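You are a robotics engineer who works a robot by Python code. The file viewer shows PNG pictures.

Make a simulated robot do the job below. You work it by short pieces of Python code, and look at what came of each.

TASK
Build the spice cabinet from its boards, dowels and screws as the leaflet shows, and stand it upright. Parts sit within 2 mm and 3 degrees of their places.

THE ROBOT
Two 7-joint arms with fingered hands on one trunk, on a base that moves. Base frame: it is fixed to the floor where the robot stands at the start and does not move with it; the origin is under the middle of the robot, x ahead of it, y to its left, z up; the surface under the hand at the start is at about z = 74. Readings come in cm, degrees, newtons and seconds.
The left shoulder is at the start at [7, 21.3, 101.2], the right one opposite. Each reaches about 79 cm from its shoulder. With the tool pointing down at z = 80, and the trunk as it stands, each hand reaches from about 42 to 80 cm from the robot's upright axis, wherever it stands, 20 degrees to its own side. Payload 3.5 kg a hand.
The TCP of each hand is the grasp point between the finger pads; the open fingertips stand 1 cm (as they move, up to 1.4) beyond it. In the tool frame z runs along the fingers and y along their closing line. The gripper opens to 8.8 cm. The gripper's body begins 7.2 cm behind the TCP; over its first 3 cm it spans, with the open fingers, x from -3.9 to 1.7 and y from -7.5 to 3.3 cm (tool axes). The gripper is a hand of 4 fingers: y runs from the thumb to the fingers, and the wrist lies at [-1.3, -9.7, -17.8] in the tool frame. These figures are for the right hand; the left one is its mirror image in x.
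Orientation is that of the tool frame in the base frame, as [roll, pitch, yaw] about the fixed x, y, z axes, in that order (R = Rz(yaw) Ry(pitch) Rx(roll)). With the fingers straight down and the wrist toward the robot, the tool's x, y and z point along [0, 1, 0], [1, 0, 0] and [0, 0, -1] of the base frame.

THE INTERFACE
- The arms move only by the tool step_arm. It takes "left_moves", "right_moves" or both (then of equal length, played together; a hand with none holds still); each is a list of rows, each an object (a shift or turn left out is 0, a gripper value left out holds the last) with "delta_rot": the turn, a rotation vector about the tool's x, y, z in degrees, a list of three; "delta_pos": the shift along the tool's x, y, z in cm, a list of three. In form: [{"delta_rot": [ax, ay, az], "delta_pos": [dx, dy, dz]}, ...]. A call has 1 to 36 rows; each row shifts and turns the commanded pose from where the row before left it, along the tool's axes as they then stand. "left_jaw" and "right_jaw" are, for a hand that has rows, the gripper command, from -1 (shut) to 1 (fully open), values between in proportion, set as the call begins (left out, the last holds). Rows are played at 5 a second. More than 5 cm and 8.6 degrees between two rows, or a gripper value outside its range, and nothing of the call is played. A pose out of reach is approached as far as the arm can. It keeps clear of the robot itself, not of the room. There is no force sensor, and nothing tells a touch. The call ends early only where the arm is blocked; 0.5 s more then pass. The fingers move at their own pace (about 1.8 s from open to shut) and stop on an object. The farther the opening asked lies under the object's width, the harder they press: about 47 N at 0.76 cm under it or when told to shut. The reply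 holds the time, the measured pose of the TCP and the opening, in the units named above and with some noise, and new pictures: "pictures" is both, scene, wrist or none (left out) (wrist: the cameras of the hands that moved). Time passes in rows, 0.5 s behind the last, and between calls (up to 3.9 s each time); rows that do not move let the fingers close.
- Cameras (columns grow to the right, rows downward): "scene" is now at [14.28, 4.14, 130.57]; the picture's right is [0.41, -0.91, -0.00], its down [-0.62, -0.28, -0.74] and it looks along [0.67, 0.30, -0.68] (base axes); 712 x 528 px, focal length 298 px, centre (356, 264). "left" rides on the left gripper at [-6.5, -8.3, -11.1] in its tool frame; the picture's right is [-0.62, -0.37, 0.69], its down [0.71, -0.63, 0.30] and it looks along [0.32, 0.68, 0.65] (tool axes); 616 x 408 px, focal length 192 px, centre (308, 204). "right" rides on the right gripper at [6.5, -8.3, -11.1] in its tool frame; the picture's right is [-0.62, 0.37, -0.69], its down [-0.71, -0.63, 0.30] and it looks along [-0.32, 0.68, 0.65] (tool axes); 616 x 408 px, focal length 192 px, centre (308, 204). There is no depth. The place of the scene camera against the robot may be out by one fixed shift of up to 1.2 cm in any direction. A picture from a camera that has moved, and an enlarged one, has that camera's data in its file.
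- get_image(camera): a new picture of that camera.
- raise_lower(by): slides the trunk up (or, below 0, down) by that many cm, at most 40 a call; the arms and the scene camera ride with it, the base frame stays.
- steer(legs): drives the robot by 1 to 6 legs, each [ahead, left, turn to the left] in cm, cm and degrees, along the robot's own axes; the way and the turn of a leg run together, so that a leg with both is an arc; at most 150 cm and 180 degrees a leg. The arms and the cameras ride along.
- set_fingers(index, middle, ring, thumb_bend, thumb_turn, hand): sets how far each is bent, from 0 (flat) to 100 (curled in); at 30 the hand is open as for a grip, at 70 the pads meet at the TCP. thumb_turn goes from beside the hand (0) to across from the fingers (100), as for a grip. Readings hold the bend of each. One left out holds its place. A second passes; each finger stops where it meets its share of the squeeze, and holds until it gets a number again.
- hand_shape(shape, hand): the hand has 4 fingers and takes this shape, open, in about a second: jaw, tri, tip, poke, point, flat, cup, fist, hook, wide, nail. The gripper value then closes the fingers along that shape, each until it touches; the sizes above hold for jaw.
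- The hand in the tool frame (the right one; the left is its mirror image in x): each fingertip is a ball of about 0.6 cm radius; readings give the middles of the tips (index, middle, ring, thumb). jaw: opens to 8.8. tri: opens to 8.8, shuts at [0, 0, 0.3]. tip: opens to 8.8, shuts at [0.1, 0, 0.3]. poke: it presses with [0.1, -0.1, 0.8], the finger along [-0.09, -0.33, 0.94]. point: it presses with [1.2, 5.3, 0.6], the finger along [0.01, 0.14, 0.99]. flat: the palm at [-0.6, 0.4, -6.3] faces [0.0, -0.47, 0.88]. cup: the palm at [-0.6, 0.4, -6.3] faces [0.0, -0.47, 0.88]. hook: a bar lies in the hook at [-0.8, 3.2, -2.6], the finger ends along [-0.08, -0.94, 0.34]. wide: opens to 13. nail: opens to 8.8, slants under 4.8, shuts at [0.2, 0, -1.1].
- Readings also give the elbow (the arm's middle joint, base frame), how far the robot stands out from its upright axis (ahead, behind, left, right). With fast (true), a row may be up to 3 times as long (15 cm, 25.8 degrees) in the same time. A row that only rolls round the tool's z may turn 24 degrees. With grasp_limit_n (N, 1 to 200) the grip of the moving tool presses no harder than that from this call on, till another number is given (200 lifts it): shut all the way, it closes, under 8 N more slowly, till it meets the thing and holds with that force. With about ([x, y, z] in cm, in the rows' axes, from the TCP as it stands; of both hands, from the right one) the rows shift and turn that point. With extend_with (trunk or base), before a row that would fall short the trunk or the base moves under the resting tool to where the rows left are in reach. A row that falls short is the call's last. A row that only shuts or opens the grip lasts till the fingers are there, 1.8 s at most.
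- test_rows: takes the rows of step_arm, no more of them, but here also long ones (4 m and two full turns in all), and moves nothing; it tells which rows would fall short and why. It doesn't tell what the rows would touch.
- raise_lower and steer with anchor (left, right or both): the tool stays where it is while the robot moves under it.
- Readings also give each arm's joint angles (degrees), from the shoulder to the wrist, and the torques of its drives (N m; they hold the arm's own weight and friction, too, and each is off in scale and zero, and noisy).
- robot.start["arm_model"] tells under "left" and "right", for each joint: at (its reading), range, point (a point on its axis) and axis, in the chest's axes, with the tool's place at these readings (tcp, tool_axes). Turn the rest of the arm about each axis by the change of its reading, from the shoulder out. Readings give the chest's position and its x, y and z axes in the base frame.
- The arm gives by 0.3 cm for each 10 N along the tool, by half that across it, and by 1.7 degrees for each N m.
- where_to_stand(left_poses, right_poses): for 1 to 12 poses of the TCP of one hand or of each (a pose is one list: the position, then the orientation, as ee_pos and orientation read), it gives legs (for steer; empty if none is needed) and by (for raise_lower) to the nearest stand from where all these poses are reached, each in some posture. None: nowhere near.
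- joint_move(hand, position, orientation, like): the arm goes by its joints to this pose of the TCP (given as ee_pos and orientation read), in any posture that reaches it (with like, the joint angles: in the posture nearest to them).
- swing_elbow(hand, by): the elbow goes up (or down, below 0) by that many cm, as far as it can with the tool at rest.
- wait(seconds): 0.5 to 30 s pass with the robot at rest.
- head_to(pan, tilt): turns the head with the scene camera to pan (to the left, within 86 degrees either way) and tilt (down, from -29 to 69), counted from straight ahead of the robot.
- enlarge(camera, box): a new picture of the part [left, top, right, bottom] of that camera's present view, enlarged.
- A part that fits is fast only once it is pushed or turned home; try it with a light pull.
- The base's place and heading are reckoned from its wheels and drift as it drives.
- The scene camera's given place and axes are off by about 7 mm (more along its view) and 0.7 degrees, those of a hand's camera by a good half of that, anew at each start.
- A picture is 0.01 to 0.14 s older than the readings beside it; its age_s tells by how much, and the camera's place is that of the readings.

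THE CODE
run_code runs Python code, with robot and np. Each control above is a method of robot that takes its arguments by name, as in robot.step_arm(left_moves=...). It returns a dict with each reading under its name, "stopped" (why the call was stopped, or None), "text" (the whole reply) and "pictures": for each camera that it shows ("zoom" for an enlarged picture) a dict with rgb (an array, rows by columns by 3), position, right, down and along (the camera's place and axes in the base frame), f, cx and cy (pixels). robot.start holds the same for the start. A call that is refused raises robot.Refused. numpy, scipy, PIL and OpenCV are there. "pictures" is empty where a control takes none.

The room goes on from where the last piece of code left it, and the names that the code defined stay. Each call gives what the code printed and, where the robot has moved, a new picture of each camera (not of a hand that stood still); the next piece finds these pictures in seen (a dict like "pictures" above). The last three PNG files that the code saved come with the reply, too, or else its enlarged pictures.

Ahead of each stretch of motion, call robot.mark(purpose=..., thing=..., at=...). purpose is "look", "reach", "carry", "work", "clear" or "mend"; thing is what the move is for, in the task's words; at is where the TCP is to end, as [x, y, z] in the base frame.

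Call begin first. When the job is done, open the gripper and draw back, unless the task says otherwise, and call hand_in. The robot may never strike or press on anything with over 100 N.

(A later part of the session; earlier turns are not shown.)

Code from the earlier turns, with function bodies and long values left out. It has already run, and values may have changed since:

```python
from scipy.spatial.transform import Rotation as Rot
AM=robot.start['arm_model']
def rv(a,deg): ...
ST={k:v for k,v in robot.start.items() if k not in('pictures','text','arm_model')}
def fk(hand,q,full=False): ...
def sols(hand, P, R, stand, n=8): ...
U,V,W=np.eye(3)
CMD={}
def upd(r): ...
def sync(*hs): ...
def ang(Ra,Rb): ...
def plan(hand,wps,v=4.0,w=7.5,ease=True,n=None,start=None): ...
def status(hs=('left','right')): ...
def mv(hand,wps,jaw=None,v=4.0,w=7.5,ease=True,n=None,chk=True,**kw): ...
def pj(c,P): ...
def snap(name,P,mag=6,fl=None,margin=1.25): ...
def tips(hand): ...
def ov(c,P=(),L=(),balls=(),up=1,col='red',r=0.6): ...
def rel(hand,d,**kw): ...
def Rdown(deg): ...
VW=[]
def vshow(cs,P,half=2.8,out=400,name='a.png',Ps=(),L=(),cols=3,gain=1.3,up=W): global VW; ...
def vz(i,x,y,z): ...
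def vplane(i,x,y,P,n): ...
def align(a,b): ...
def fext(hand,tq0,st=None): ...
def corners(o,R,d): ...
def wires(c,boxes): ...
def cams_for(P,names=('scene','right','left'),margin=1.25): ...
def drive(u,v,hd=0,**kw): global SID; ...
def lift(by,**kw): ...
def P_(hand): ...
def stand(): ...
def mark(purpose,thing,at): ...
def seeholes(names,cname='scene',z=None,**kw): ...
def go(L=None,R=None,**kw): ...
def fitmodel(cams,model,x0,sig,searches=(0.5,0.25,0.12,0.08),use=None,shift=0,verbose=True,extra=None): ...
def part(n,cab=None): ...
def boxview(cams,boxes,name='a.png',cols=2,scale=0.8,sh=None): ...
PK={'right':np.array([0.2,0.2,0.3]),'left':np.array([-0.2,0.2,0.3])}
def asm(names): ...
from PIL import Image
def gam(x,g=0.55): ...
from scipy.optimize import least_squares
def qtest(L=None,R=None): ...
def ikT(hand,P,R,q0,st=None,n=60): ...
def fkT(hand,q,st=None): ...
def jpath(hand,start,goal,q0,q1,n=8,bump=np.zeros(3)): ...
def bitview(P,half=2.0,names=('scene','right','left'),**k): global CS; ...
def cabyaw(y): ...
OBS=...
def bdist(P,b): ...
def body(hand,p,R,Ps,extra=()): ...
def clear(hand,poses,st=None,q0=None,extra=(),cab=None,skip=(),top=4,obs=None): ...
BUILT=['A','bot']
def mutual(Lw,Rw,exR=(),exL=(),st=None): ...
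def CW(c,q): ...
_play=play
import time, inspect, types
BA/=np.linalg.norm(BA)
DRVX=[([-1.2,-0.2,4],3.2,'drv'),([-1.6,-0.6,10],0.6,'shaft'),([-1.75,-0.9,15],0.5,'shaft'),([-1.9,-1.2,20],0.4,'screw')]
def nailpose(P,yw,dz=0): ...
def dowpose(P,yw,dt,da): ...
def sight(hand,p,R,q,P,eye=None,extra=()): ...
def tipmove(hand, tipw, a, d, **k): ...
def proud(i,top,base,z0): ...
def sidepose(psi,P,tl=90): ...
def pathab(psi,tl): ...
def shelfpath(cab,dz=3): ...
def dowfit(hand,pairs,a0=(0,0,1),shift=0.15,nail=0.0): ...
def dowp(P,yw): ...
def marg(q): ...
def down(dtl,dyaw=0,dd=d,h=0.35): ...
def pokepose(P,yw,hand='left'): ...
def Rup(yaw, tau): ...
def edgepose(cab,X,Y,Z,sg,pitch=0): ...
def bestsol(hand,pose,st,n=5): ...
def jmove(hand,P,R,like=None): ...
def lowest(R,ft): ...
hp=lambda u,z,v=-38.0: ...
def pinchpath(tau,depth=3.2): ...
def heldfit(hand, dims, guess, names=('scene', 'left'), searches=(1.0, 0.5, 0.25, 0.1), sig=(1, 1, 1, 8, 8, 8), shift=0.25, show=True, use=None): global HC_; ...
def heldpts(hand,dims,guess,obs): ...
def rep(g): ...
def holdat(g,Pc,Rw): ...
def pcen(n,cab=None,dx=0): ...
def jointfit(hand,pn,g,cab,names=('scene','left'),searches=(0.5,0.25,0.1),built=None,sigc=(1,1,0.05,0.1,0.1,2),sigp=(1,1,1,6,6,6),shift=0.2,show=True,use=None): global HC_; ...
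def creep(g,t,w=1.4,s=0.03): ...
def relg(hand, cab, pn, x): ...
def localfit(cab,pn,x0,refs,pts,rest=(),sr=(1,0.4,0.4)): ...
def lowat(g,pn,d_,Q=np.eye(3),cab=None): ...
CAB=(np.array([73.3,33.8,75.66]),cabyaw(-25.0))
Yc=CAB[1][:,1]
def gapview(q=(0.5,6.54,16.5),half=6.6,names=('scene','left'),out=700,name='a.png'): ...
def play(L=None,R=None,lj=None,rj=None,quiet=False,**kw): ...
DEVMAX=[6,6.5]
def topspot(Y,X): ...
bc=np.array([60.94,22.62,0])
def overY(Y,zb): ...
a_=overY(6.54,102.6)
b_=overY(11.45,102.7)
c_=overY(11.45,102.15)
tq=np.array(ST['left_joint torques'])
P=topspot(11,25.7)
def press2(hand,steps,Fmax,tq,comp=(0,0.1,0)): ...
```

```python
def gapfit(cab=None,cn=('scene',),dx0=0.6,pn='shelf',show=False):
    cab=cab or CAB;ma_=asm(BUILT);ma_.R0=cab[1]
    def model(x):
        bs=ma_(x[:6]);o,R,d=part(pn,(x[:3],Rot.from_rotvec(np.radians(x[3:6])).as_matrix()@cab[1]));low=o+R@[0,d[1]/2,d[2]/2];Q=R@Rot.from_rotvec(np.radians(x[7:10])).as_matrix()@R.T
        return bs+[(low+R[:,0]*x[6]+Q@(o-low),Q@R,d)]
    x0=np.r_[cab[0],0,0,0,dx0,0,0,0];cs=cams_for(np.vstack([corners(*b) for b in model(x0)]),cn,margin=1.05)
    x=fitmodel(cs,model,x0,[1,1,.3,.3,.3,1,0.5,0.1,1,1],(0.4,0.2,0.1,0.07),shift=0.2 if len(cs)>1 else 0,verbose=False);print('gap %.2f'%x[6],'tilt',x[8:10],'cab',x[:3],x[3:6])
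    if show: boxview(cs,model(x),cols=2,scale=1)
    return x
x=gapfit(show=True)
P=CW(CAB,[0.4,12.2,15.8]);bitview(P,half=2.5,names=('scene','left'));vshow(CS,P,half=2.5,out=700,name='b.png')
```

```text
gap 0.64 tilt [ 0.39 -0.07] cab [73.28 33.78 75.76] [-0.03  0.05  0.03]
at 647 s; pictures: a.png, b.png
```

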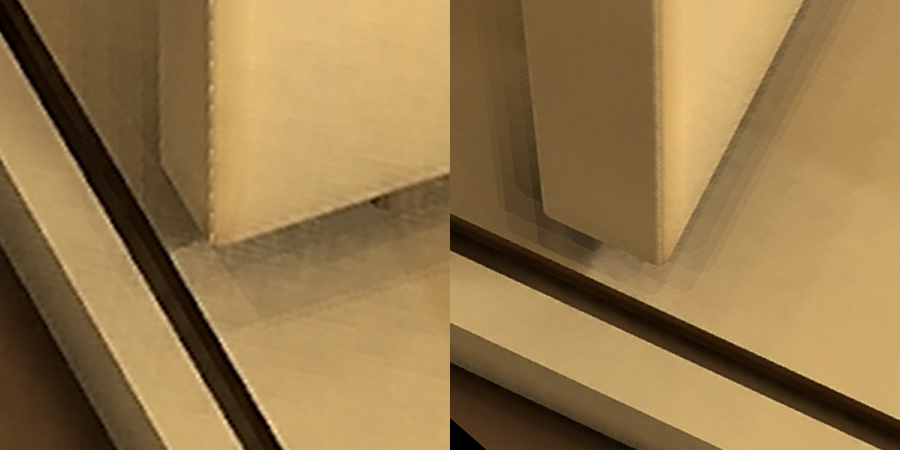

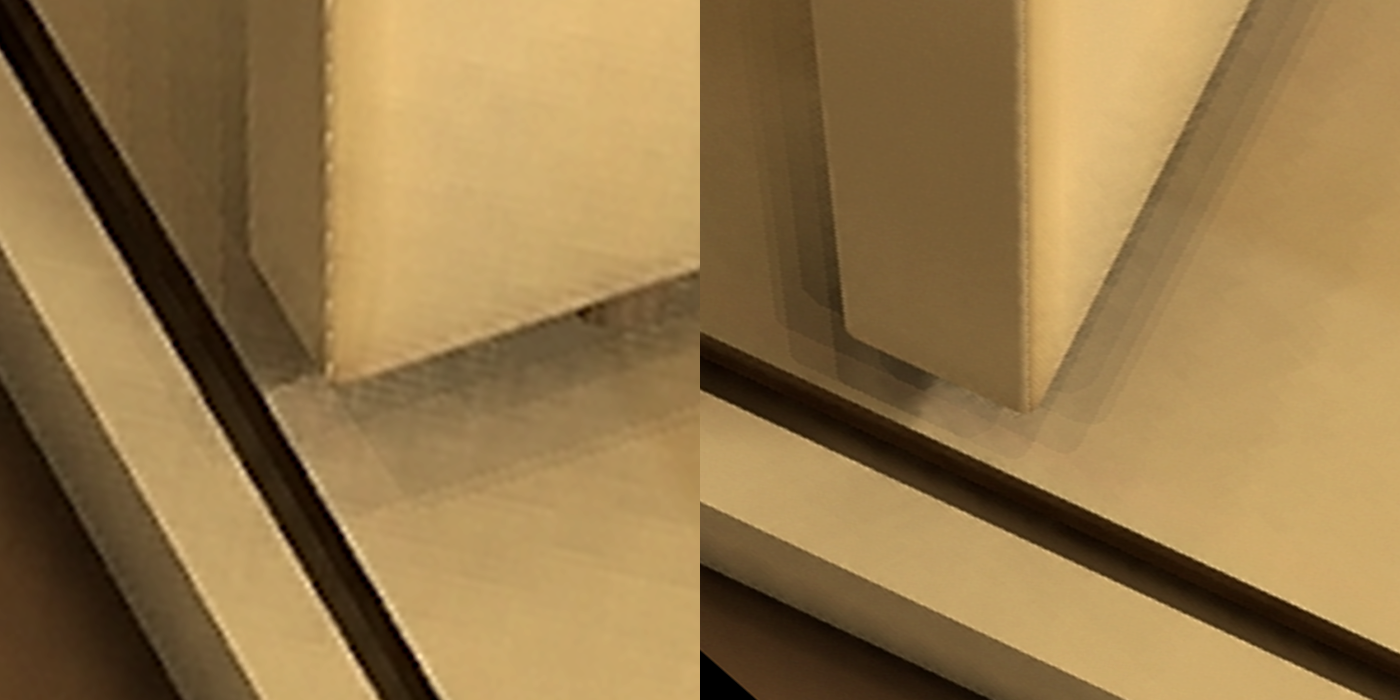

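```python
def leverq(hand,pose,st):
    o=[]
    for mg,q,e in sols(hand,*pose,st,n=8)[:3]:
        p_,R_,Ps,As=fk(hand,q,True);J=np.cross(As,p_+R_@[0.9,2,-1]-Ps)/100;o.append((mg,q.astype(int).tolist(),(J[:,2]*80).round().astype(int).tolist()))
    return o
KN=np.array([0.9,1.8,-1.0])
def fistpose(P,yw,tau=-8,hand='left'): R=Rup(yw,tau);return (np.array(P)-R@(KN*([1,1,1] if hand=='left' else [-1,1,1])),R)
for st in ((17,0,5,118),(15,-5,10,120),(12,5,0,120),(18,-10,15,125),(15,5,-10,125)):
    for yw in (-25,-5): print(st,yw,leverq('left',fistpose([60.9,22.6,100.6],yw),st))
```

```text
(17, 0, 5, 118) -25 [(19, [115, 57, 75, 125, 65, 3, -51], [31, 1, 27, -7, -8, 4, 0]), (16, [154, 0, -10, 127, -22, -3, -32], [31, 2, 1, -18, -6, 6, 0]), (14, [-52, 126, -121, 125, 55, 1, -49], [32, -1, 27, -10, -8, 5, 0])]
(17, 0, 5, 118) -5 [(16, [129, 47, 58, 128, 62, 8, -22], [31, 1, 24, -10, -4, 7, 0]), (14, [156, 6, 5, 130, 2, 2, -10], [31, 2, 4, -20, -2, 7, 0])]
(15, -5, 10, 120) -25 [(26, [112, 54, 71, 113, 58, 0, -65], [34, 1, 29, -6, -9, 3, 0]), (25, [144, 2, -11, 115, -25, -7, -36], [35, 1, 2, -18, -6, 6, 0])]
(15, -5, 10, 120) -5 [(26, [133, 40, 42, 118, 44, 4, -33], [35, 1, 23, -13, -6, 6, 0]), (23, [147, 3, -1, 120, -6, 0, -17], [34, 1, 3, -20, -3, 7, 0]), (17, [110, 50, 76, 116, 67, 10, -40], [35, 1, 28, -6, -7, 5, 0])]
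(12, 5, 0, 120) -25 [(25, [122, 48, 58, 119, 53, 5, -46], [34, 1, 27, -9, -7, 5, 0]), (22, [148, 3, -2, 121, -12, -1, -26], [34, 3, 3, -19, -5, 7, 0]), (9, [-57, 133, -123, 119, 52, 4, -46], [34, -2, 26, -9, -7, 5, 0])]
(12, 5, 0, 120) -5 [(24, [123, 40, 58, 120, 60, 10, -18], [34, 2, 24, -10, -4, 7, 0]), (21, [148, 7, 12, 123, 11, 3, -4], [34, 3, 6, -20, -1, 7, 0])]
(18, -10, 15, 125) -25 [(31, [137, 25, 6, 113, -2, -6, -56], [35, 0, 15, -14, -9, 4, 0]), (27, [135, 4, -14, 112, -29, -3, -44], [35, 0, 3, -15, -7, 5, 0])]
(18, -10, 15, 125) -5 [(27, [126, 44, 39, 117, 37, 9, -44], [35, 0, 24, -10, -7, 5, 0]), (26, [138, 4, -6, 118, -14, 6, -25], [34, 1, 3, -17, -5, 7, 0]), (26, [104, 54, 71, 115, 58, 14, -51], [34, 0, 28, -3, -8, 4, 0])]
(15, 5, -10, 125) -25 [(12, [84, 71, 98, 132, 72, 20, -47], [29, 0, 26, 0, -7, 5, 0]), (11, [126, 66, 46, 133, 53, 17, -45], [28, -2, 25, -4, -7, 5, 0]), (10, [142, 2, -22, 134, -27, 15, -32], [28, -3, -1, -12, -5, 6, 0])]
(15, 5, -10, 125) -5 [(9, [125, 55, 47, 135, 61, 24, -12], [29, -2, 22, -6, -2, 7, 0]), (9, [-57, 124, -130, 135, 63, 24, -12], [29, 2, 22, -5, -2, 7, 0]), (8, [145, 4, -8, 136, -3, 20, -3], [29, -3, 0, -13, -1, 7, 0])]
at 647 s; pictures: none, as the robot has not moved
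```

```python
p,R=CMD['left'];mark('reach','shelf',[60.9,22.6,101])
mv('left',[p+W*3.5,p+W*6+[-4,-3,0]],v=2.2,quiet=True)
upd(robot.hand_shape(shape='fist',hand='left'));print(ST['left_fingertips'],ST['left_bend'])
lift(15);drive(15,-5,10);sync()
upd(robot.head_to(pan=18,tilt=48))
x=gapfit(dx0=0.64,show=True);status(['left'])
```

```text
[[-0.48, -0.56, -4.51], [0.82, -0.58, -4.62], [2.07, -0.89, -4.72], [-1.83, 1.83, -1.71]] [97.0, 98.0, 96.0, 88.0, 63.0]
stand [  2.05 -15.64  15.21 119.92] None
stand [ 15.38  -4.48   9.91 119.92] None
gap 0.67 tilt [0.28 0.19] cab [73.15 34.09 75.8 ] [ 0.15 -0.02  0.14]
left at [ 68.9   28.55 119.48] dev [-0.16 -0.25  0.15] rot [ 0.3 -0.1  0.1] open 0.0 q [106, 57, 106, 85, 63, -15, -86]
at 655 s; pictures: scene, right, left, a.png
```

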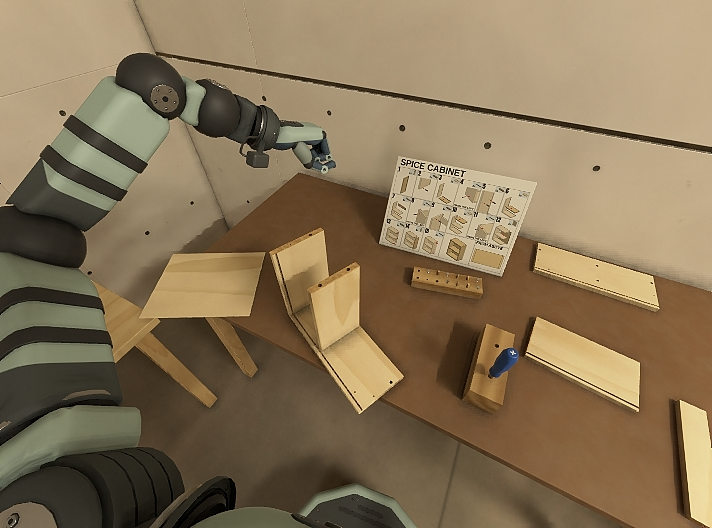

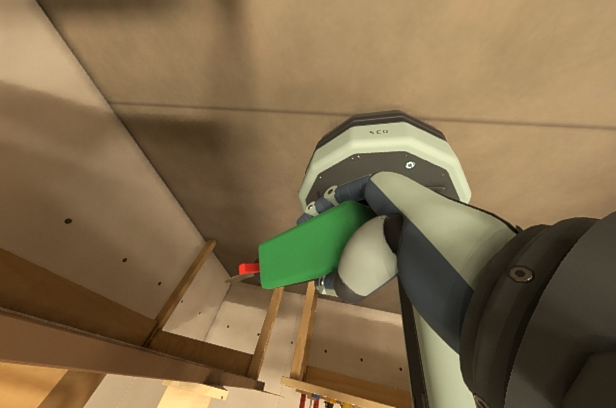

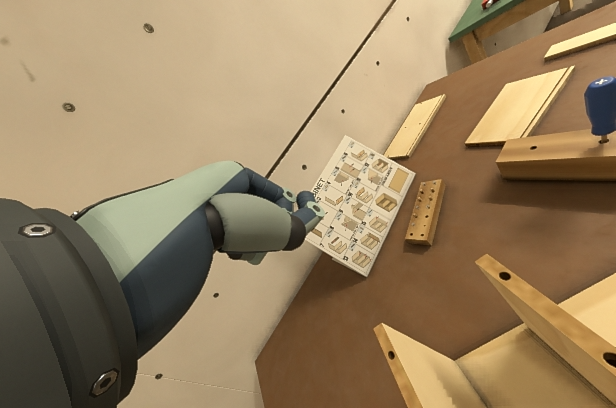

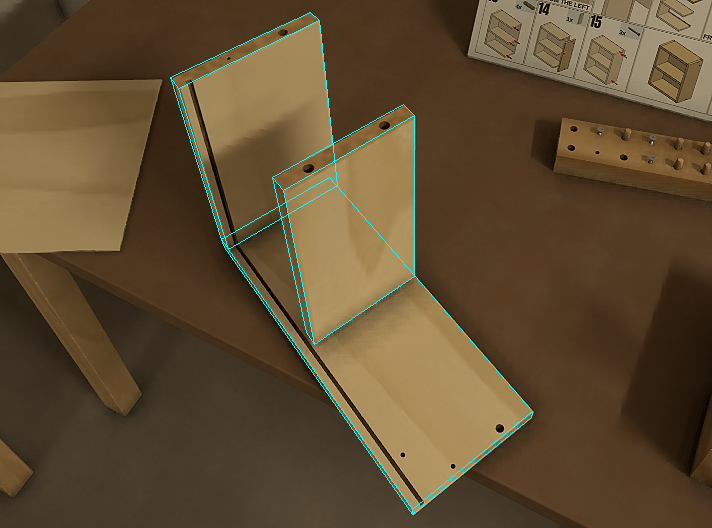

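```python
CAB=(np.array([73.2,34.0,75.66]),cabyaw(-24.9));top=CW(CAB,[25.65,6.54,15.77])+[0.25,0.2,0]
KN=np.array([0.3,1.0,-1.4]);tg=fistpose(top+W*2.0,-20,-5)
go(plan('left',[(tg[0]+W*5+[1,1,0],tg[1]),tg]))
p,R=P_('left');bitview(top+W*2,half=4.5,names=('scene','left'));vshow(CS,top+W*2,half=4.5,out=700,Ps=[p+R@KN,top]+list(tips('left')))
```

```text
left at [ 59.54  22.31 102.22] dev [-0.19 -0.44  0.22] rot [0.1 0.1 0.1] open 0.0 q [106, 56, 85, 116, 66, 5, -59]
at 657 s; pictures: scene, left, a.png
```

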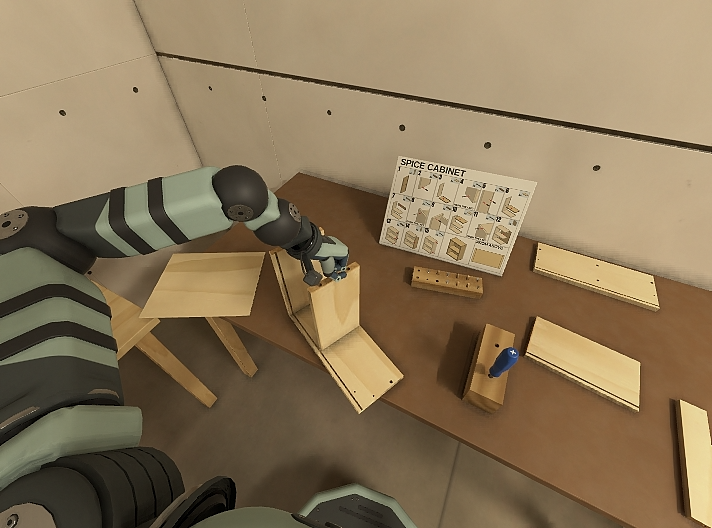

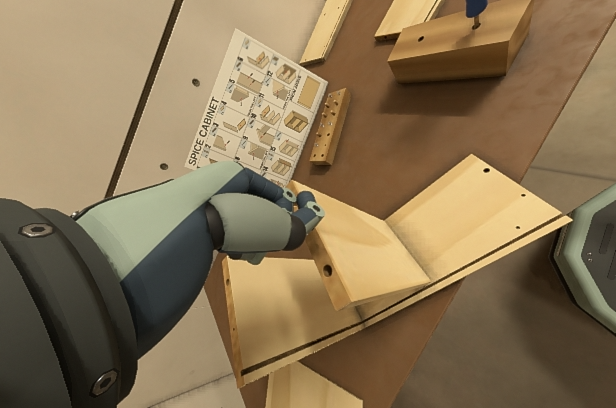

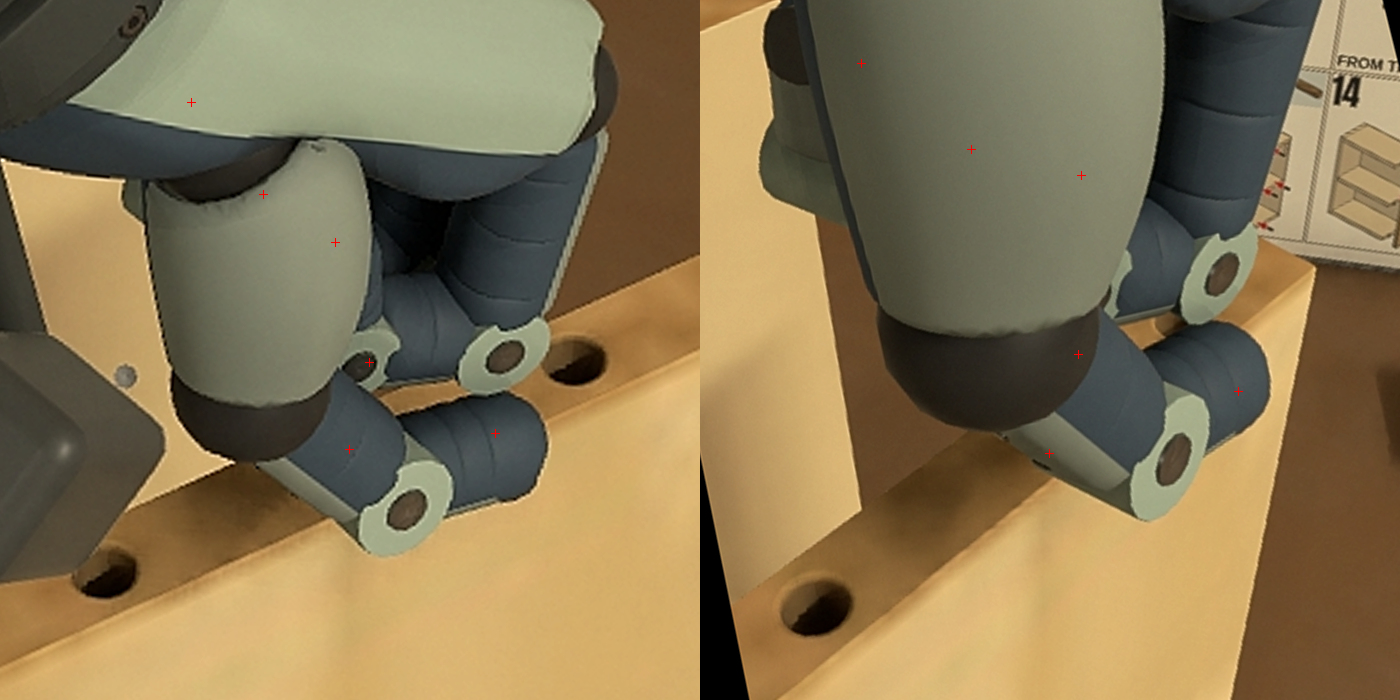

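```python
oL=np.array([0,0]);tt=tips('left');print('thumb px pred',pj(VW[1],tt[3])+VW[1]['off'],pj(VW[0],tt[3]))
oL=np.array([1238-1217,391-376]);oS=pj(VW[0],tt[3])[0]-[495,447]
for nm,a_,b_ in (('PIP',(505,356),(1222,275)),('DIP',(362,362),(1112,283))):
    Pq=vplane(1,*(np.array(b_)+oL),p+R@[-1.2,0,0],R[:,0]);Ps_=vplane(0,*(np.array(a_)+oS),p+R@[-1.2,0,0],R[:,0]);print(nm,R.T@(Pq-p),R.T@(Ps_-p),Pq)
for zt in (101.25,):
    hb=vz(1,*(np.array([816,606])+oL),zt);hbs=vz(0,*(np.array([106,572])+oS),zt);hf=vz(0,*(np.array([577,360])+oS),zt);print(hb,hbs,hf,np.linalg.norm(hf-hbs));print('mid in tool',R.T@((hf+hbs)/2-p),R.T@(hb-Yc*3.54-p))
```

```text
thumb px pred [[1238.59  391.91]] [[495.74 433.36]]
PIP [-1.2   2.17 -2.52] [-1.2   1.91 -2.6 ] [ 61.37  20.37 104.53]
DIP [-1.2  -0.35 -3.79] [-1.2  -0.4  -3.73] [ 59.11  21.18 106.02]
[ 57.47  24.28 101.25] [ 57.62  24.21 101.25] [ 64.16  21.2  101.25] 7.2025405729169645
mid in tool [0.83 1.22 0.87] [0.83 0.99 0.89]
at 657 s; pictures: none, as the robot has not moved
```

```python
mark('work','shelf',CMD['left'][0]-W*3)
rel('left',-R[:,1]*[1,1,0]*0.9-W*2.0,n=3,quiet=True);tq=np.array(ST['left_joint torques']);z0=P_('left')[0][2]
def pressK(steps,Fmax,comp=(0,0,0)):
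    for s in steps:
        rel('left',(-W+np.array(comp))*s,n=2,quiet=True);F=fext('left',tq);print('  F',F.round(1),'tcp',P_('left')[0],'bend',ST['left_bend'][:3],'dq',(np.array(ST['left_joint torques'])-tq).round(0).tolist())
        if F[2]>Fmax: break
print(P_('left')[0]);pressK([0.9,0.7,0.6,0.5,0.5],44);status(['left'])
bitview(top,half=4.5,names=('scene','left'));vshow(CS,top,half=4.5,out=600)
```

```text
[ 58.64  22.64 100.08]
  F [ 1.6 -0.5  2.2] tcp [58.69 22.79 99.44] bend [100.0, 100.0, 100.0] dq [-1.0, 1.0, -1.0, 1.0, 0.0, -0.0, -0.0]
  F [ 1.6  1.2 13.6] tcp [58.85 22.63 99.42] bend [100.0, 100.0, 100.0] dq [-6.0, -0.0, -5.0, 2.0, 1.0, -1.0, 0.0]
  F [ 2.3  1.8 23.9] tcp [58.87 22.44 99.25] bend [100.0, 100.0, 100.0] dq [-11.0, 0.0, -9.0, 2.0, 3.0, -1.0, 0.0]
  F [ 3.1  2.4 29.9] tcp [59.05 22.42 99.28] bend [100.0, 100.0, 100.0] dq [-13.0, -0.0, -11.0, 3.0, 3.0, -2.0, -0.0]
  F [ 2.5  3.  38.7] tcp [59.12 22.48 99.18] bend [100.0, 100.0, 100.0] dq [-17.0, -0.0, -14.0, 3.0, 4.0, -2.0, -0.0]
left at [59.12 22.48 99.18] dev [ 0.24 -0.58  2.38] rot [-0.1 -3.3  0.4] open 0.0 q [102, 59, 83, 119, 59, 11, -62]
at 661 s; pictures: scene, left, a.png
```

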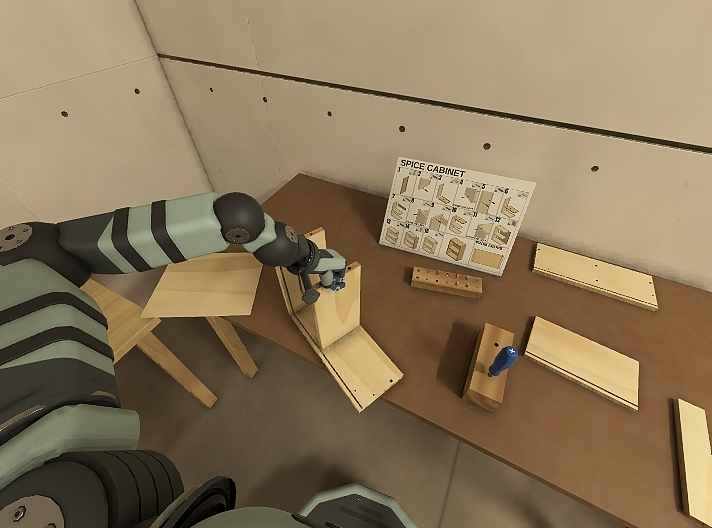

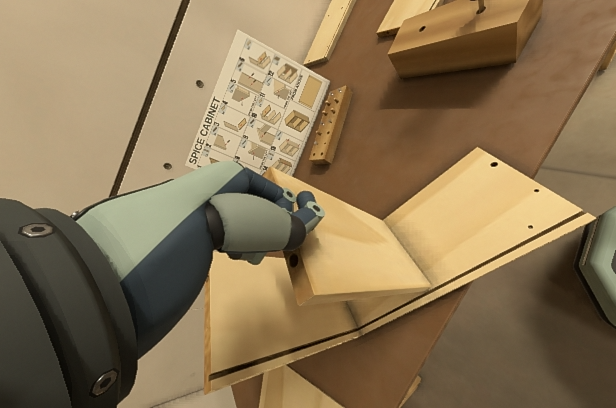

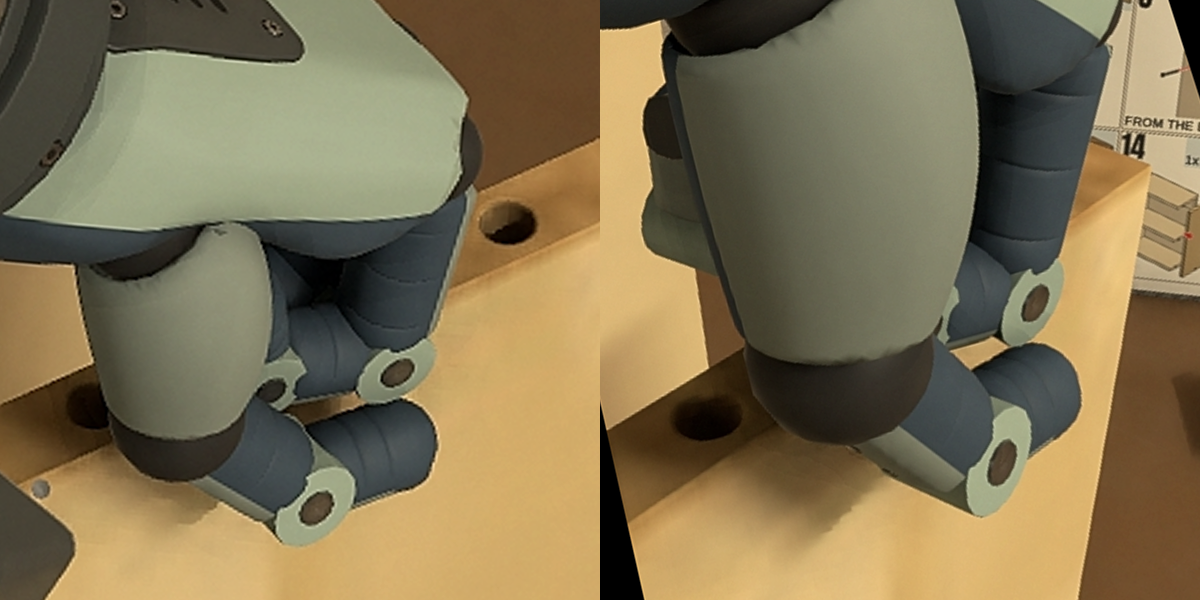

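```python
DEVMAX=[8,9]
def pressK(steps,Fmax,pitch=1.0):
    for s in steps:
        p,R=CMD['left'];kn=p+R@[0.85,2,-1.8];Q=rv(V,pitch*s+1e-9)
        mv('left',[(kn+Q@(p-kn)+np.array([-0.06,0.0,-1])*s,Q@R)],n=2,quiet=True);F=fext('left',tq);print('  F',F.round(1),'knuckle',P_('left')[0]+P_('left')[1]@[0.85,2,-1.8],'dq',(np.array(ST['left_joint torques'])-tq).round(0).tolist())
        if F[2]>Fmax: break
pressK([0.7,0.6,0.6],60);status(['left']);x=gapfit(dx0=0.4,show=True)
```

```text
F [ 2.5  3.7 48.4] knuckle [ 61.23  22.44 100.82] dq [-21.0, -1.0, -17.0, 4.0, 5.0, -3.0, -0.0]
STOPPED stopped in row 2 (left hand): the arm was blocked; the commanded pose is now the measured one
left at [59.78 22.49 99.19] dev [ 1.02 -0.57  3.63] rot [-0.2 -5.7  0.3] open 0.0 q [103, 59, 82, 119, 58, 12, -62]
time_s: 663.1
left_ee_pos: [48.78, 43.01, 99.19]
left_orientation: [-179.2, -1.3, 89.9]
left_opening: 0.0
left_shape: fist
left_bend: [100.0, 97.0, 100.0, 85.0, 85.0]
left_fingertips: [[-0.48, -0.4, -4.92], [0.77, -0.27, -4.44], [2.09, -0.78, -5.34], [-1.71, 1.49, -1.63]]
left_joint angles: [102.7, 58.8, 81.9, 119.0, 58.4, 12.1, -61.6]
left_joint torques: [7.67, -2.8, 3.09, -0.79, 0.14, -0.14, 0.06]
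left_elbow: [14.97, 53.95, 123.4]
right_ee_pos: [41.59, -25.44, 62.29]
right_orientation: [-95.8, 8.3, -28.6]
right_opening: 2.41
right_shape: jaw
right_bend: [66.0, 54.0, 53.0, 60.0, 100.0]
right_
Traceback (most recent call last):
  File "code337", line 5, in pressK
    mv('left',[(kn+Q@(p-kn)+np.array([-0.06,0.0,-1])*s,Q@R)],n=2,quiet=True);F=fext('left',tq);print('  F',F.round(1),'knuckle',P_('left')[0]+P_('left')[1]@[0.85,2,-1.8],'dq',(np.array(ST['left_joint torques'])-tq).round(0).tolist())
    ~~^^^^^^^^^^^^^^^^^^^^^^^^^^^^^^^^^^^^^^^^^^^^^^^^^^^^^^^^^^^^^^^^^^^^^^
  File "code12", line 72, in mv
    return play(**{k:ps,('lj' if hand=='left' else 'rj'):jaw},**kw)
  File "code328", line 5, in play
    r=_play(L,R,lj,rj,quiet,**kw)
  File "code12", line 52, in play
    print('STOPPED',r['stopped']);status(d);print(r['text'][:600]);sync(*d);raise RuntimeError('stopped')
                                                                            ^^^^^^^^^^^^^^^^^^^^^^^^^^^^^
RuntimeError: stopped
at 663 s; pictures: scene, left
```

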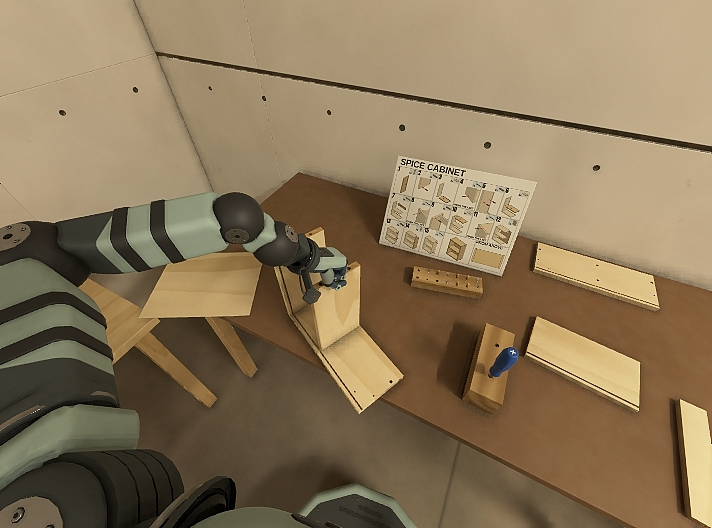

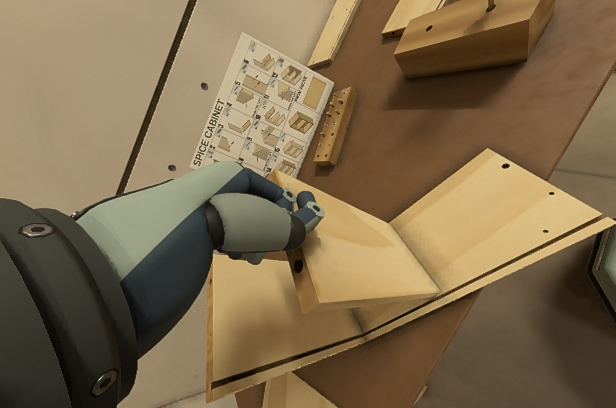

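```python
x=gapfit(dx0=0.5,show=True);print({k:v for k,v in ST.items() if 'stop' in k or 'cut' in k})
print(robot.start['text'][:3000])
```

```text
gap 0.80 tilt [-0.1 -0.2] cab [73.09 34.05 75.93] [ 0.13 -0.14  0.01]
{'stopped': 'stopped in row 2 (left hand): the arm was blocked; the commanded pose is now the measured one', 'cut short': 'leg 1', 'stopped in row 3 (right hand)': "the arm was blocked (arm near the robot's body); the commanded pose is now the measured one", 'stopped in row 2 (left hand)': 'the arm was blocked; the commanded pose is now the measured one'}
time_s: 0.0
left_ee_pos: [41.7, 32.28, 103.98]
left_orientation: [179.9, 0.1, 90.0]
left_opening: 8.74
left_shape: jaw
left_bend: [30.0, 30.0, 30.0, 30.0, 97.0]
left_fingertips: [[-0.49, 4.95, 0.18], [0.93, 4.94, 0.27], [2.32, 5.02, 0.0], [-0.03, -5.0, 0.08]]
left_joint angles: [169.9, -17.7, -54.5, 117.9, -53.5, -26.8, -6.1]
left_joint torques: [6.34, -1.96, -2.48, -4.98, -0.14, 0.37, 0.09]
left_elbow: [13.68, 14.69, 129.16]
right_ee_pos: [56.2, -1.26, 103.92]
right_orientation: [-179.9, 0.1, 90.0]
right_opening: 8.74
right_shape: jaw
right_bend: [30.0, 30.0, 30.0, 30.0, 97.0]
right_fingertips: [[0.52, 4.82, 0.18], [-0.96, 4.99, 0.26], [-2.29, 5.02, -0.01], [-0.03, -4.96, 0.06]]
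right_joint angles: [147.3, -1.7, 51.3, 75.1, 56.2, -29.1, -11.4]
right_joint torques: [11.6, 3.54, 1.95, -3.88, -0.1, 0.36, 0.26]
right_elbow: [24.47, -18.36, 124.91]
trunk travel left (down, up): [-57.5, 26.5]
robot x, y, heading: [-0.09, 0.48, 0.3]
stands out: [62.6, 26.5, 37.5, 27.6]
chest position: [0.27, 0.05, 101.14]
chest axes: [[1.0, 0.0, -0.0026], [0.0, 1.0, -0.0007], [0.0026, 0.0007, 1.0]]
head pan, tilt: [24.4, 42.4]
at 663 s; pictures: a.png
```

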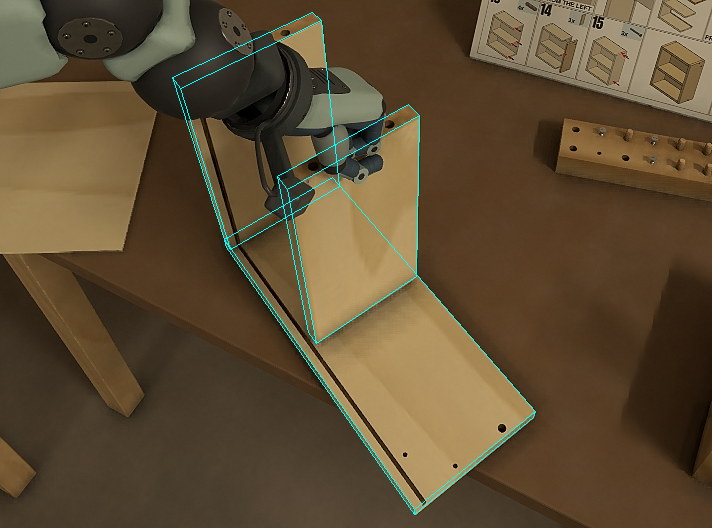

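```python
DEVMAX=[4.5,5];sync();CAB=(np.array([73.2,34.0,75.66]),cabyaw(-24.9))
OBS['shelfup']=(part('shelf')[0],CAB[1],np.array([25.7,12.27,1.5]))
qn=np.array(ST['right_joint angles']);pR,RR=CMD['right'];print(pR,RR.round(2),qn,stand())
for yw in (-40,0,40):
    print(yw,[(a,b.astype(int).tolist(),c_.tolist()) for a,b,c_ in sols('right',[75,-15,93],Rdown(yw),stand(),n=8)][:3])
c=snap('right',np.array([pR+RR@[-1,0,2],pR+RR@[-2,-1,17]]),margin=1.6);Image.fromarray(gam(c['rgb'],0.75)).resize((1232,816),Image.LANCZOS).save('a.png');cD=c
```

```text
[ 30.06 -39.59  62.29] [[ 0.66 -0.17  0.73]
 [-0.74  0.04  0.67]
 [-0.14 -0.98 -0.1 ]] [-24.1  46.6  92.4  41.5 -65.1 -31.8  76.7] (np.float64(15.428571541229958), np.float64(-4.507454464354449), np.float64(9.914586420879584), 119.63)
-40 [(26, [118, 3, 30, 88, 57, -2, 38], [53.0, -20.0, 131.0]), (3, [49, 24, 126, 91, -38, 112, -130], [49.0, -30.0, 103.0])]
0 [(43, [119, 26, 37, 100, 41, 17, -11], [52.0, -31.0, 131.0]), (22, [98, 39, 74, 97, 62, 29, -26], [53.0, -37.0, 122.0])]
40 [(48, [117, 39, 36, 96, 18, -1, -62], [51.0, -37.0, 129.0]), (27, [125, 4, -12, 95, -30, 1, -30], [52.0, -23.0, 134.0])]
at 663 s; pictures: a.png
```

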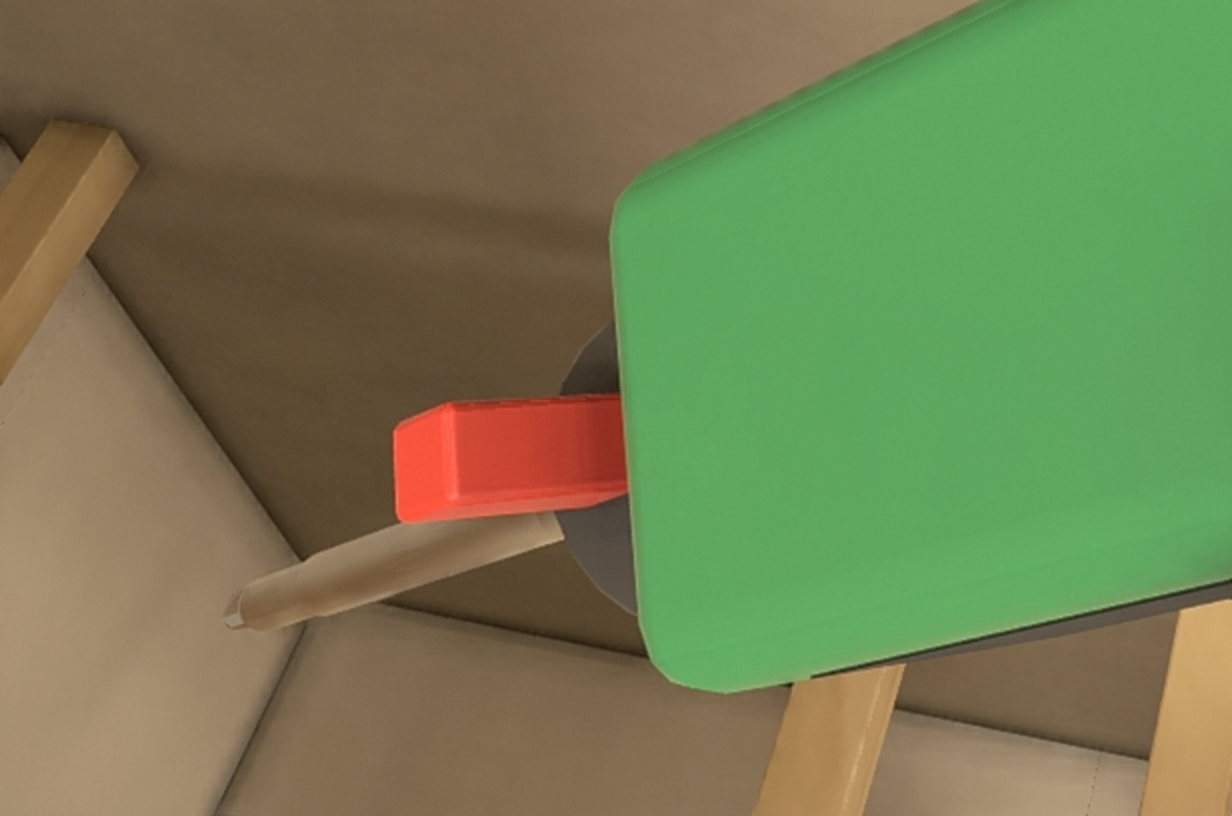

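```python
BT=np.array([-1.8,-1.0,16.6])
def drvpose(tip,yw): R=Rdown(yw);R=align(R@BA,-W)@R;return (np.array(tip,float)-R@BT,R)
hole0=np.array([74.7,-14.6,81.4]);goal=drvpose(hole0+W*3.5,-25);qg,e=ikT('right',*goal,[118,15,35,95,50,5,20]);print(qg.round(),e)
best=[]
for qm in ([10,85,95,75,-30,0,60],[0,80,110,85,-30,10,50],[30,90,90,85,0,10,50],[20,75,100,95,-20,20,40],[50,85,80,90,10,10,40]):
    qm=np.array(qm,float);pm,Rm,_=fkT('right',qm)
    w1=jpath('right',CMD['right'],(pm,Rm),qn,qm,n=4)+jpath('right',(pm,Rm),goal,qm,qg,n=5)
    Rp_=plan('right',w1,v=4.6,w=8);print(qm,pm.round(),len(Rp_),qtest(None,Rp_));clear('right',Rp_,extra=DRVX);best.append(Rp_)
    print('   bit',np.array([p_+R_@BT for p_,R_ in Rp_])[::3].round().tolist())
```

```text
[131.   9.  35. 100.  56.   4.  26.] 2.0129769064660256e-06
[ 10.  85.  95.  75. -30.   0.  60.] [ 61. -58.  77.] 40 (True, 'every row is in reach ')
right ikerr 0.0 [(-4.5, 'blue', 'palm', 25), (-4.2, 'block', 'hand', 23), (-4.2, 'table', 'hand', 14), (3.0, 'A', 'screw', 27)] q [131, 10, 36, 99, 57, 4, 26]
   bit [[43.0, -28.0, 62.0], [54.0, -34.0, 62.0], [64.0, -41.0, 65.0], [72.0, -48.0, 71.0], [76.0, -45.0, 71.0], [77.0, -30.0, 67.0], [77.0, -16.0, 68.0], [75.0, -4.0, 70.0], [70.0, 6.0, 72.0], [66.0, 9.0, 74.0], [65.0, 6.0, 74.0], [66.0, 1.0, 75.0], [71.0, -7.0, 80.0], [75.0, -15.0, 85.0]]
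[  0.  80. 110.  85. -30.  10.  50.] [ 62. -50.  76.] 39 (True, 'every row is in reach ')
right ikerr 0.0 [(-4.5, 'block', 'palm', 20), (-4.2, 'table', 'hand', 8), (-4.0, 'blue', 'palm', 22), (-0.5, 'A', 'shaft', 27)] q [131, 10, 36, 99, 57, 4, 26]
   bit [[43.0, -28.0, 62.0], [55.0, -34.0, 62.0], [66.0, -39.0, 65.0], [76.0, -41.0, 72.0], [77.0, -33.0, 71.0], [77.0, -17.0, 69.0], [74.0, -3.0, 71.0], [70.0, 8.0, 74.0], [64.0, 14.0, 75.0], [62.0, 13.0, 75.0], [62.0, 8.0, 74.0], [66.0, 0.0, 76.0], [72.0, -10.0, 82.0]]
[30. 90. 90. 85.  0. 10. 50.] [ 61. -58.  77.] 37 (True, 'every row is in reach ')
right ikerr 0.0 [(-4.5, 'blue', 'palm', 25), (-4.2, 'table', 'hand', 9), (-3.4, 'block', 'hand', 23), (7.0, 'A', 'screw', 27)] q [131, 10, 36, 99, 58, 4, 26]
   bit [[43.0, -28.0, 61.0], [54.0, -33.0, 59.0], [64.0, -39.0, 60.0], [71.0, -47.0, 64.0], [74.0, -48.0, 67.0], [75.0, -32.0, 65.0], [74.0, -18.0, 65.0], [72.0, -6.0, 68.0], [69.0, 1.0, 71.0], [67.0, 1.0, 73.0], [67.0, -2.0, 75.0], [71.0, -8.0, 80.0], [75.0, -15.0, 85.0]]
[ 20.  75. 100.  95. -20.  20.  40.] [ 67. -38.  76.] 34 (True, 'every row is in reach ')
right ikerr 0.0 [(-4.5, 'table', 'palm', 8), (-4.2, 'block', 'hand', 16), (-4.2, 'blue', 'palm', 18), (-0.4, 'A', 'screw', 21)] q [130, 10, 36, 99, 58, 5, 25]
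   bit [[44.0, -28.0, 62.0], [57.0, -30.0, 61.0], [68.0, -30.0, 64.0], [78.0, -29.0, 71.0], [79.0, -19.0, 73.0], [76.0, -3.0, 73.0], [69.0, 10.0, 76.0], [64.0, 13.0, 76.0], [62.0, 11.0, 75.0], [64.0, 3.0, 75.0], [70.0, -6.0, 79.0], [75.0, -15.0, 85.0]]
[50. 85. 80. 90. 10. 10. 40.] [ 65. -48.  77.] 33 (True, 'every row is in reach ')
right ikerr 0.0 [(-4.4, 'table', 'palm', 8), (-3.2, 'block', 'drv', 19), (-3.2, 'blue', 'palm', 22), (7.8, 'A', 'screw', 23)] q [130, 10, 36, 99, 58, 4, 25]
   bit [[43.0, -27.0, 61.0], [54.0, -29.0, 59.0], [65.0, -31.0, 60.0], [73.0, -35.0, 63.0], [75.0, -35.0, 68.0], [75.0, -20.0, 68.0], [72.0, -8.0, 70.0], [69.0, -1.0, 72.0], [67.0, -1.0, 74.0], [69.0, -5.0, 77.0], [73.0, -12.0, 82.0]]
at 663 s; pictures: scene
```

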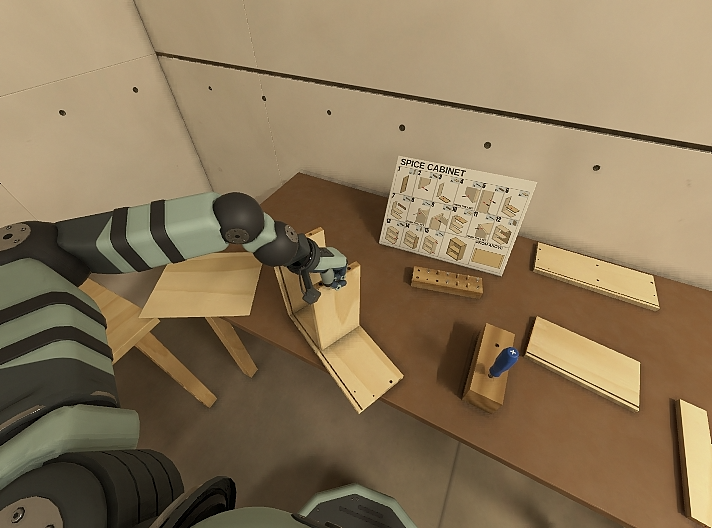

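```python
from scipy.interpolate import CubicSpline
def optpath(hand,q0,q1,extra=(),st=None,K=3,N=22,margin=4.0,init=None,obs=None,skip=(),other=None,nfev=25):
    st=st or stand();ob=dict(OBS);ob.update({n:part(n,CAB) for n in BUILT});ob.update(obs or {});ob={k:v for k,v in ob.items() if k not in skip and k!='bench'}
    rg=np.array(AM[hand]['range']);ts=np.linspace(0,1,K+2);tt=np.linspace(0,1,N);ax=np.array(st[:2])
    wgt=np.minimum(1,np.minimum(tt,1-tt)*8)
    def traj(x): return CubicSpline(ts,np.vstack([q0,x.reshape(K,7),q1]),bc_type='natural')(tt)
    def res(x):
        Q=traj(x);Ps=[];pos=[];Rs=[]
        for q in Q:
            p,R,J=fkT(hand,q,st);P,r,n=body(hand,p,R,J,extra);Ps.append(P);pos.append(p);Rs.append(R)
        Ps=np.array(Ps);out=[]
        d=np.min([bdist(Ps,b) for b in ob.values()],axis=0)-r
        out.append((np.maximum(margin*wgt[:,None]-d,0)*1.5).ravel())
        sel=np.array([k not in('upper','elbow') for k in n]);rad=np.linalg.norm(Ps[:,sel,:2]-ax,axis=2)-r[sel]
        out.append((np.maximum(24-rad,0)*0.7).ravel())
        if other is not None: out.append(np.maximum(4-(np.linalg.norm(Ps[:,:,None]-other[0][None,None],axis=3)-r[None,:,None]-other[1]).min(2),0).ravel()*1.5)
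        mg=np.minimum(Q-rg[:,0],rg[:,1]-Q);out.append((np.maximum(14-mg,0)*0.4*wgt[:,None]).ravel())
        out.append(np.diff(np.array(pos),axis=0).ravel()*0.25);Rs=Rot.from_matrix(Rs);out.append(np.degrees((Rs[1:]*Rs[:-1].inv()).as_rotvec()).ravel()*0.14);out.append(np.diff(Q,axis=0).ravel()*0.04)
        return np.concatenate(out)
    x0=np.array([q0*(1-t)+q1*t for t in ts[1:-1]]) if init is None else np.array(init,float)
    so=least_squares(res,x0.ravel(),diff_step=None,x_scale=10,max_nfev=nfev);print('cost %.1f'%so.cost,so.x.reshape(K,7).round().astype(int).tolist());return traj(so.x)
def qposes(hand,Q,start,goal,st=None):
    F=[fkT(hand,q,st)[:2] for q in Q];n=len(F)-1
    out=[(F[i][0]+(1-i/n)*(start[0]-F[0][0])+i/n*(goal[0]-F[-1][0]),F[i][1]) for i in range(1,n)];return out+[goal]
t0=time.time()
Q=optpath('right',qn,qg,DRVX,init=[[-30,80,120,70,-40,-10,60],[20,100,110,95,0,10,40],[100,60,70,100,40,5,30]]);print(time.time()-t0)
Rp_=plan('right',qposes('right',Q,CMD['right'],goal),v=4.6,w=8);print(len(Rp_),qtest(None,Rp_));clear('right',Rp_,extra=DRVX)
print('tcp',np.array([p_ for p_,R_ in Rp_])[::3].round().tolist());print('bit',np.array([p_+R_@BT for p_,R_ in Rp_])[::3].round().tolist())
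```

```text
cost 29.5 [[7, 93, 69, 102, -47, -22, 44], [63, 121, 70, 124, 6, -10, 21], [105, 82, 59, 115, 30, 20, 22]]
6.065680503845215
25 (True, 'every row is in reach ')
right ikerr 0.0 [(-0.4, 'block', 'screw', 22), (3.3, 'blue', 'drv', 21), (3.9, 'table', 'screw', 4), (10.6, 'rack', 'screw', 15)] q [129, 12, 39, 99, 61, 6, 24]
tcp [[32.0, -39.0, 64.0], [38.0, -41.0, 76.0], [46.0, -41.0, 86.0], [57.0, -39.0, 92.0], [68.0, -33.0, 95.0], [75.0, -23.0, 97.0], [75.0, -16.0, 98.0], [75.0, -14.0, 99.0], [75.0, -13.0, 102.0]]
bit [[42.0, -26.0, 64.0], [46.0, -26.0, 74.0], [53.0, -26.0, 83.0], [64.0, -25.0, 87.0], [75.0, -19.0, 87.0], [78.0, -10.0, 87.0], [76.0, -7.0, 84.0], [74.0, -10.0, 83.0], [75.0, -15.0, 85.0]]
at 663 s; pictures: scene
```

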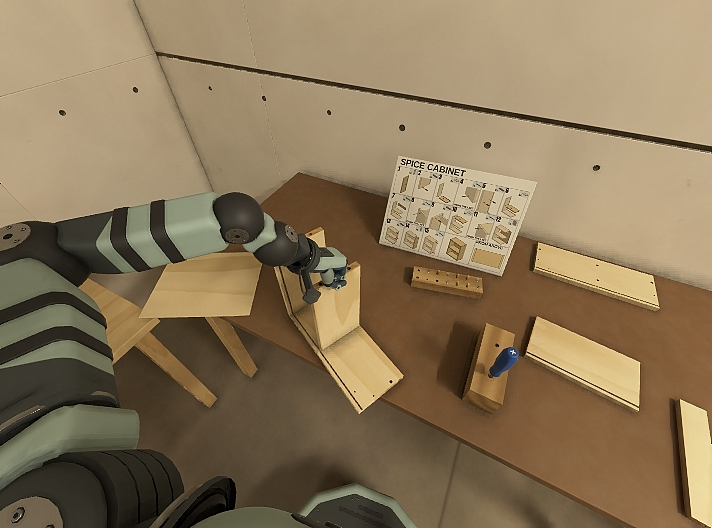

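```python
PT={'blk_d':np.array([74.7,-14.6,81.5])};m=seeholes(['blk_d'],search=2.5);print(m)
c=snap('scene',np.array([[61,-19,74],[80,-11,81],[66,-15,94]]));ov(c,P=list(m.values()),L=wires(c,[OBS['blue'],OBS['block']]),up=1.5).save('a.png')
hole0=m['blk_d']*[1,1,0]+W*81.4
goal=drvpose(hole0+W*8,-25);qg,e=ikT('right',*goal,[125,15,35,100,55,5,20])
Q=optpath('right',qn,qg,DRVX[:3],margin=7,init=[[7,93,69,102,-47,-22,44],[63,121,70,124,6,-10,21],[105,82,59,115,30,20,22]])
Rp_=plan('right',qposes('right',Q,CMD['right'],goal)+[drvpose(hole0+W*2.5,-25)],v=4.6,w=8);print(len(Rp_),qtest(None,Rp_));clear('right',Rp_[:-3],extra=DRVX[:3])
pL,RL=CMD['left'];Lp_=plan('left',[pL+W*3,pL+W*5+[-3,4,0]],v=2.5);mutual(Lp_,Rp_,exR=DRVX)
```

```text
{'blk_d': array([ 74.08, -14.54,  81.5 ])}
cost 24.9 [[7, 97, 79, 100, -39, -30, 38], [71, 103, 82, 109, 26, -12, 14], [118, 70, 63, 105, 60, 9, 12]]
23 (True, 'every row is in reach ')
right ikerr 0.0 [(5.8, 'blue', 'shaft', 19), (6.9, 'block', 'shaft', 13), (6.9, 'table', 'drv', 6), (17.7, 'rack', 'shaft', 17)] q [133, 22, 46, 100, 64, 4, 20]
mutual (26.9, 'hand', 'cam', 22)
at 663 s; pictures: scene, a.png
```

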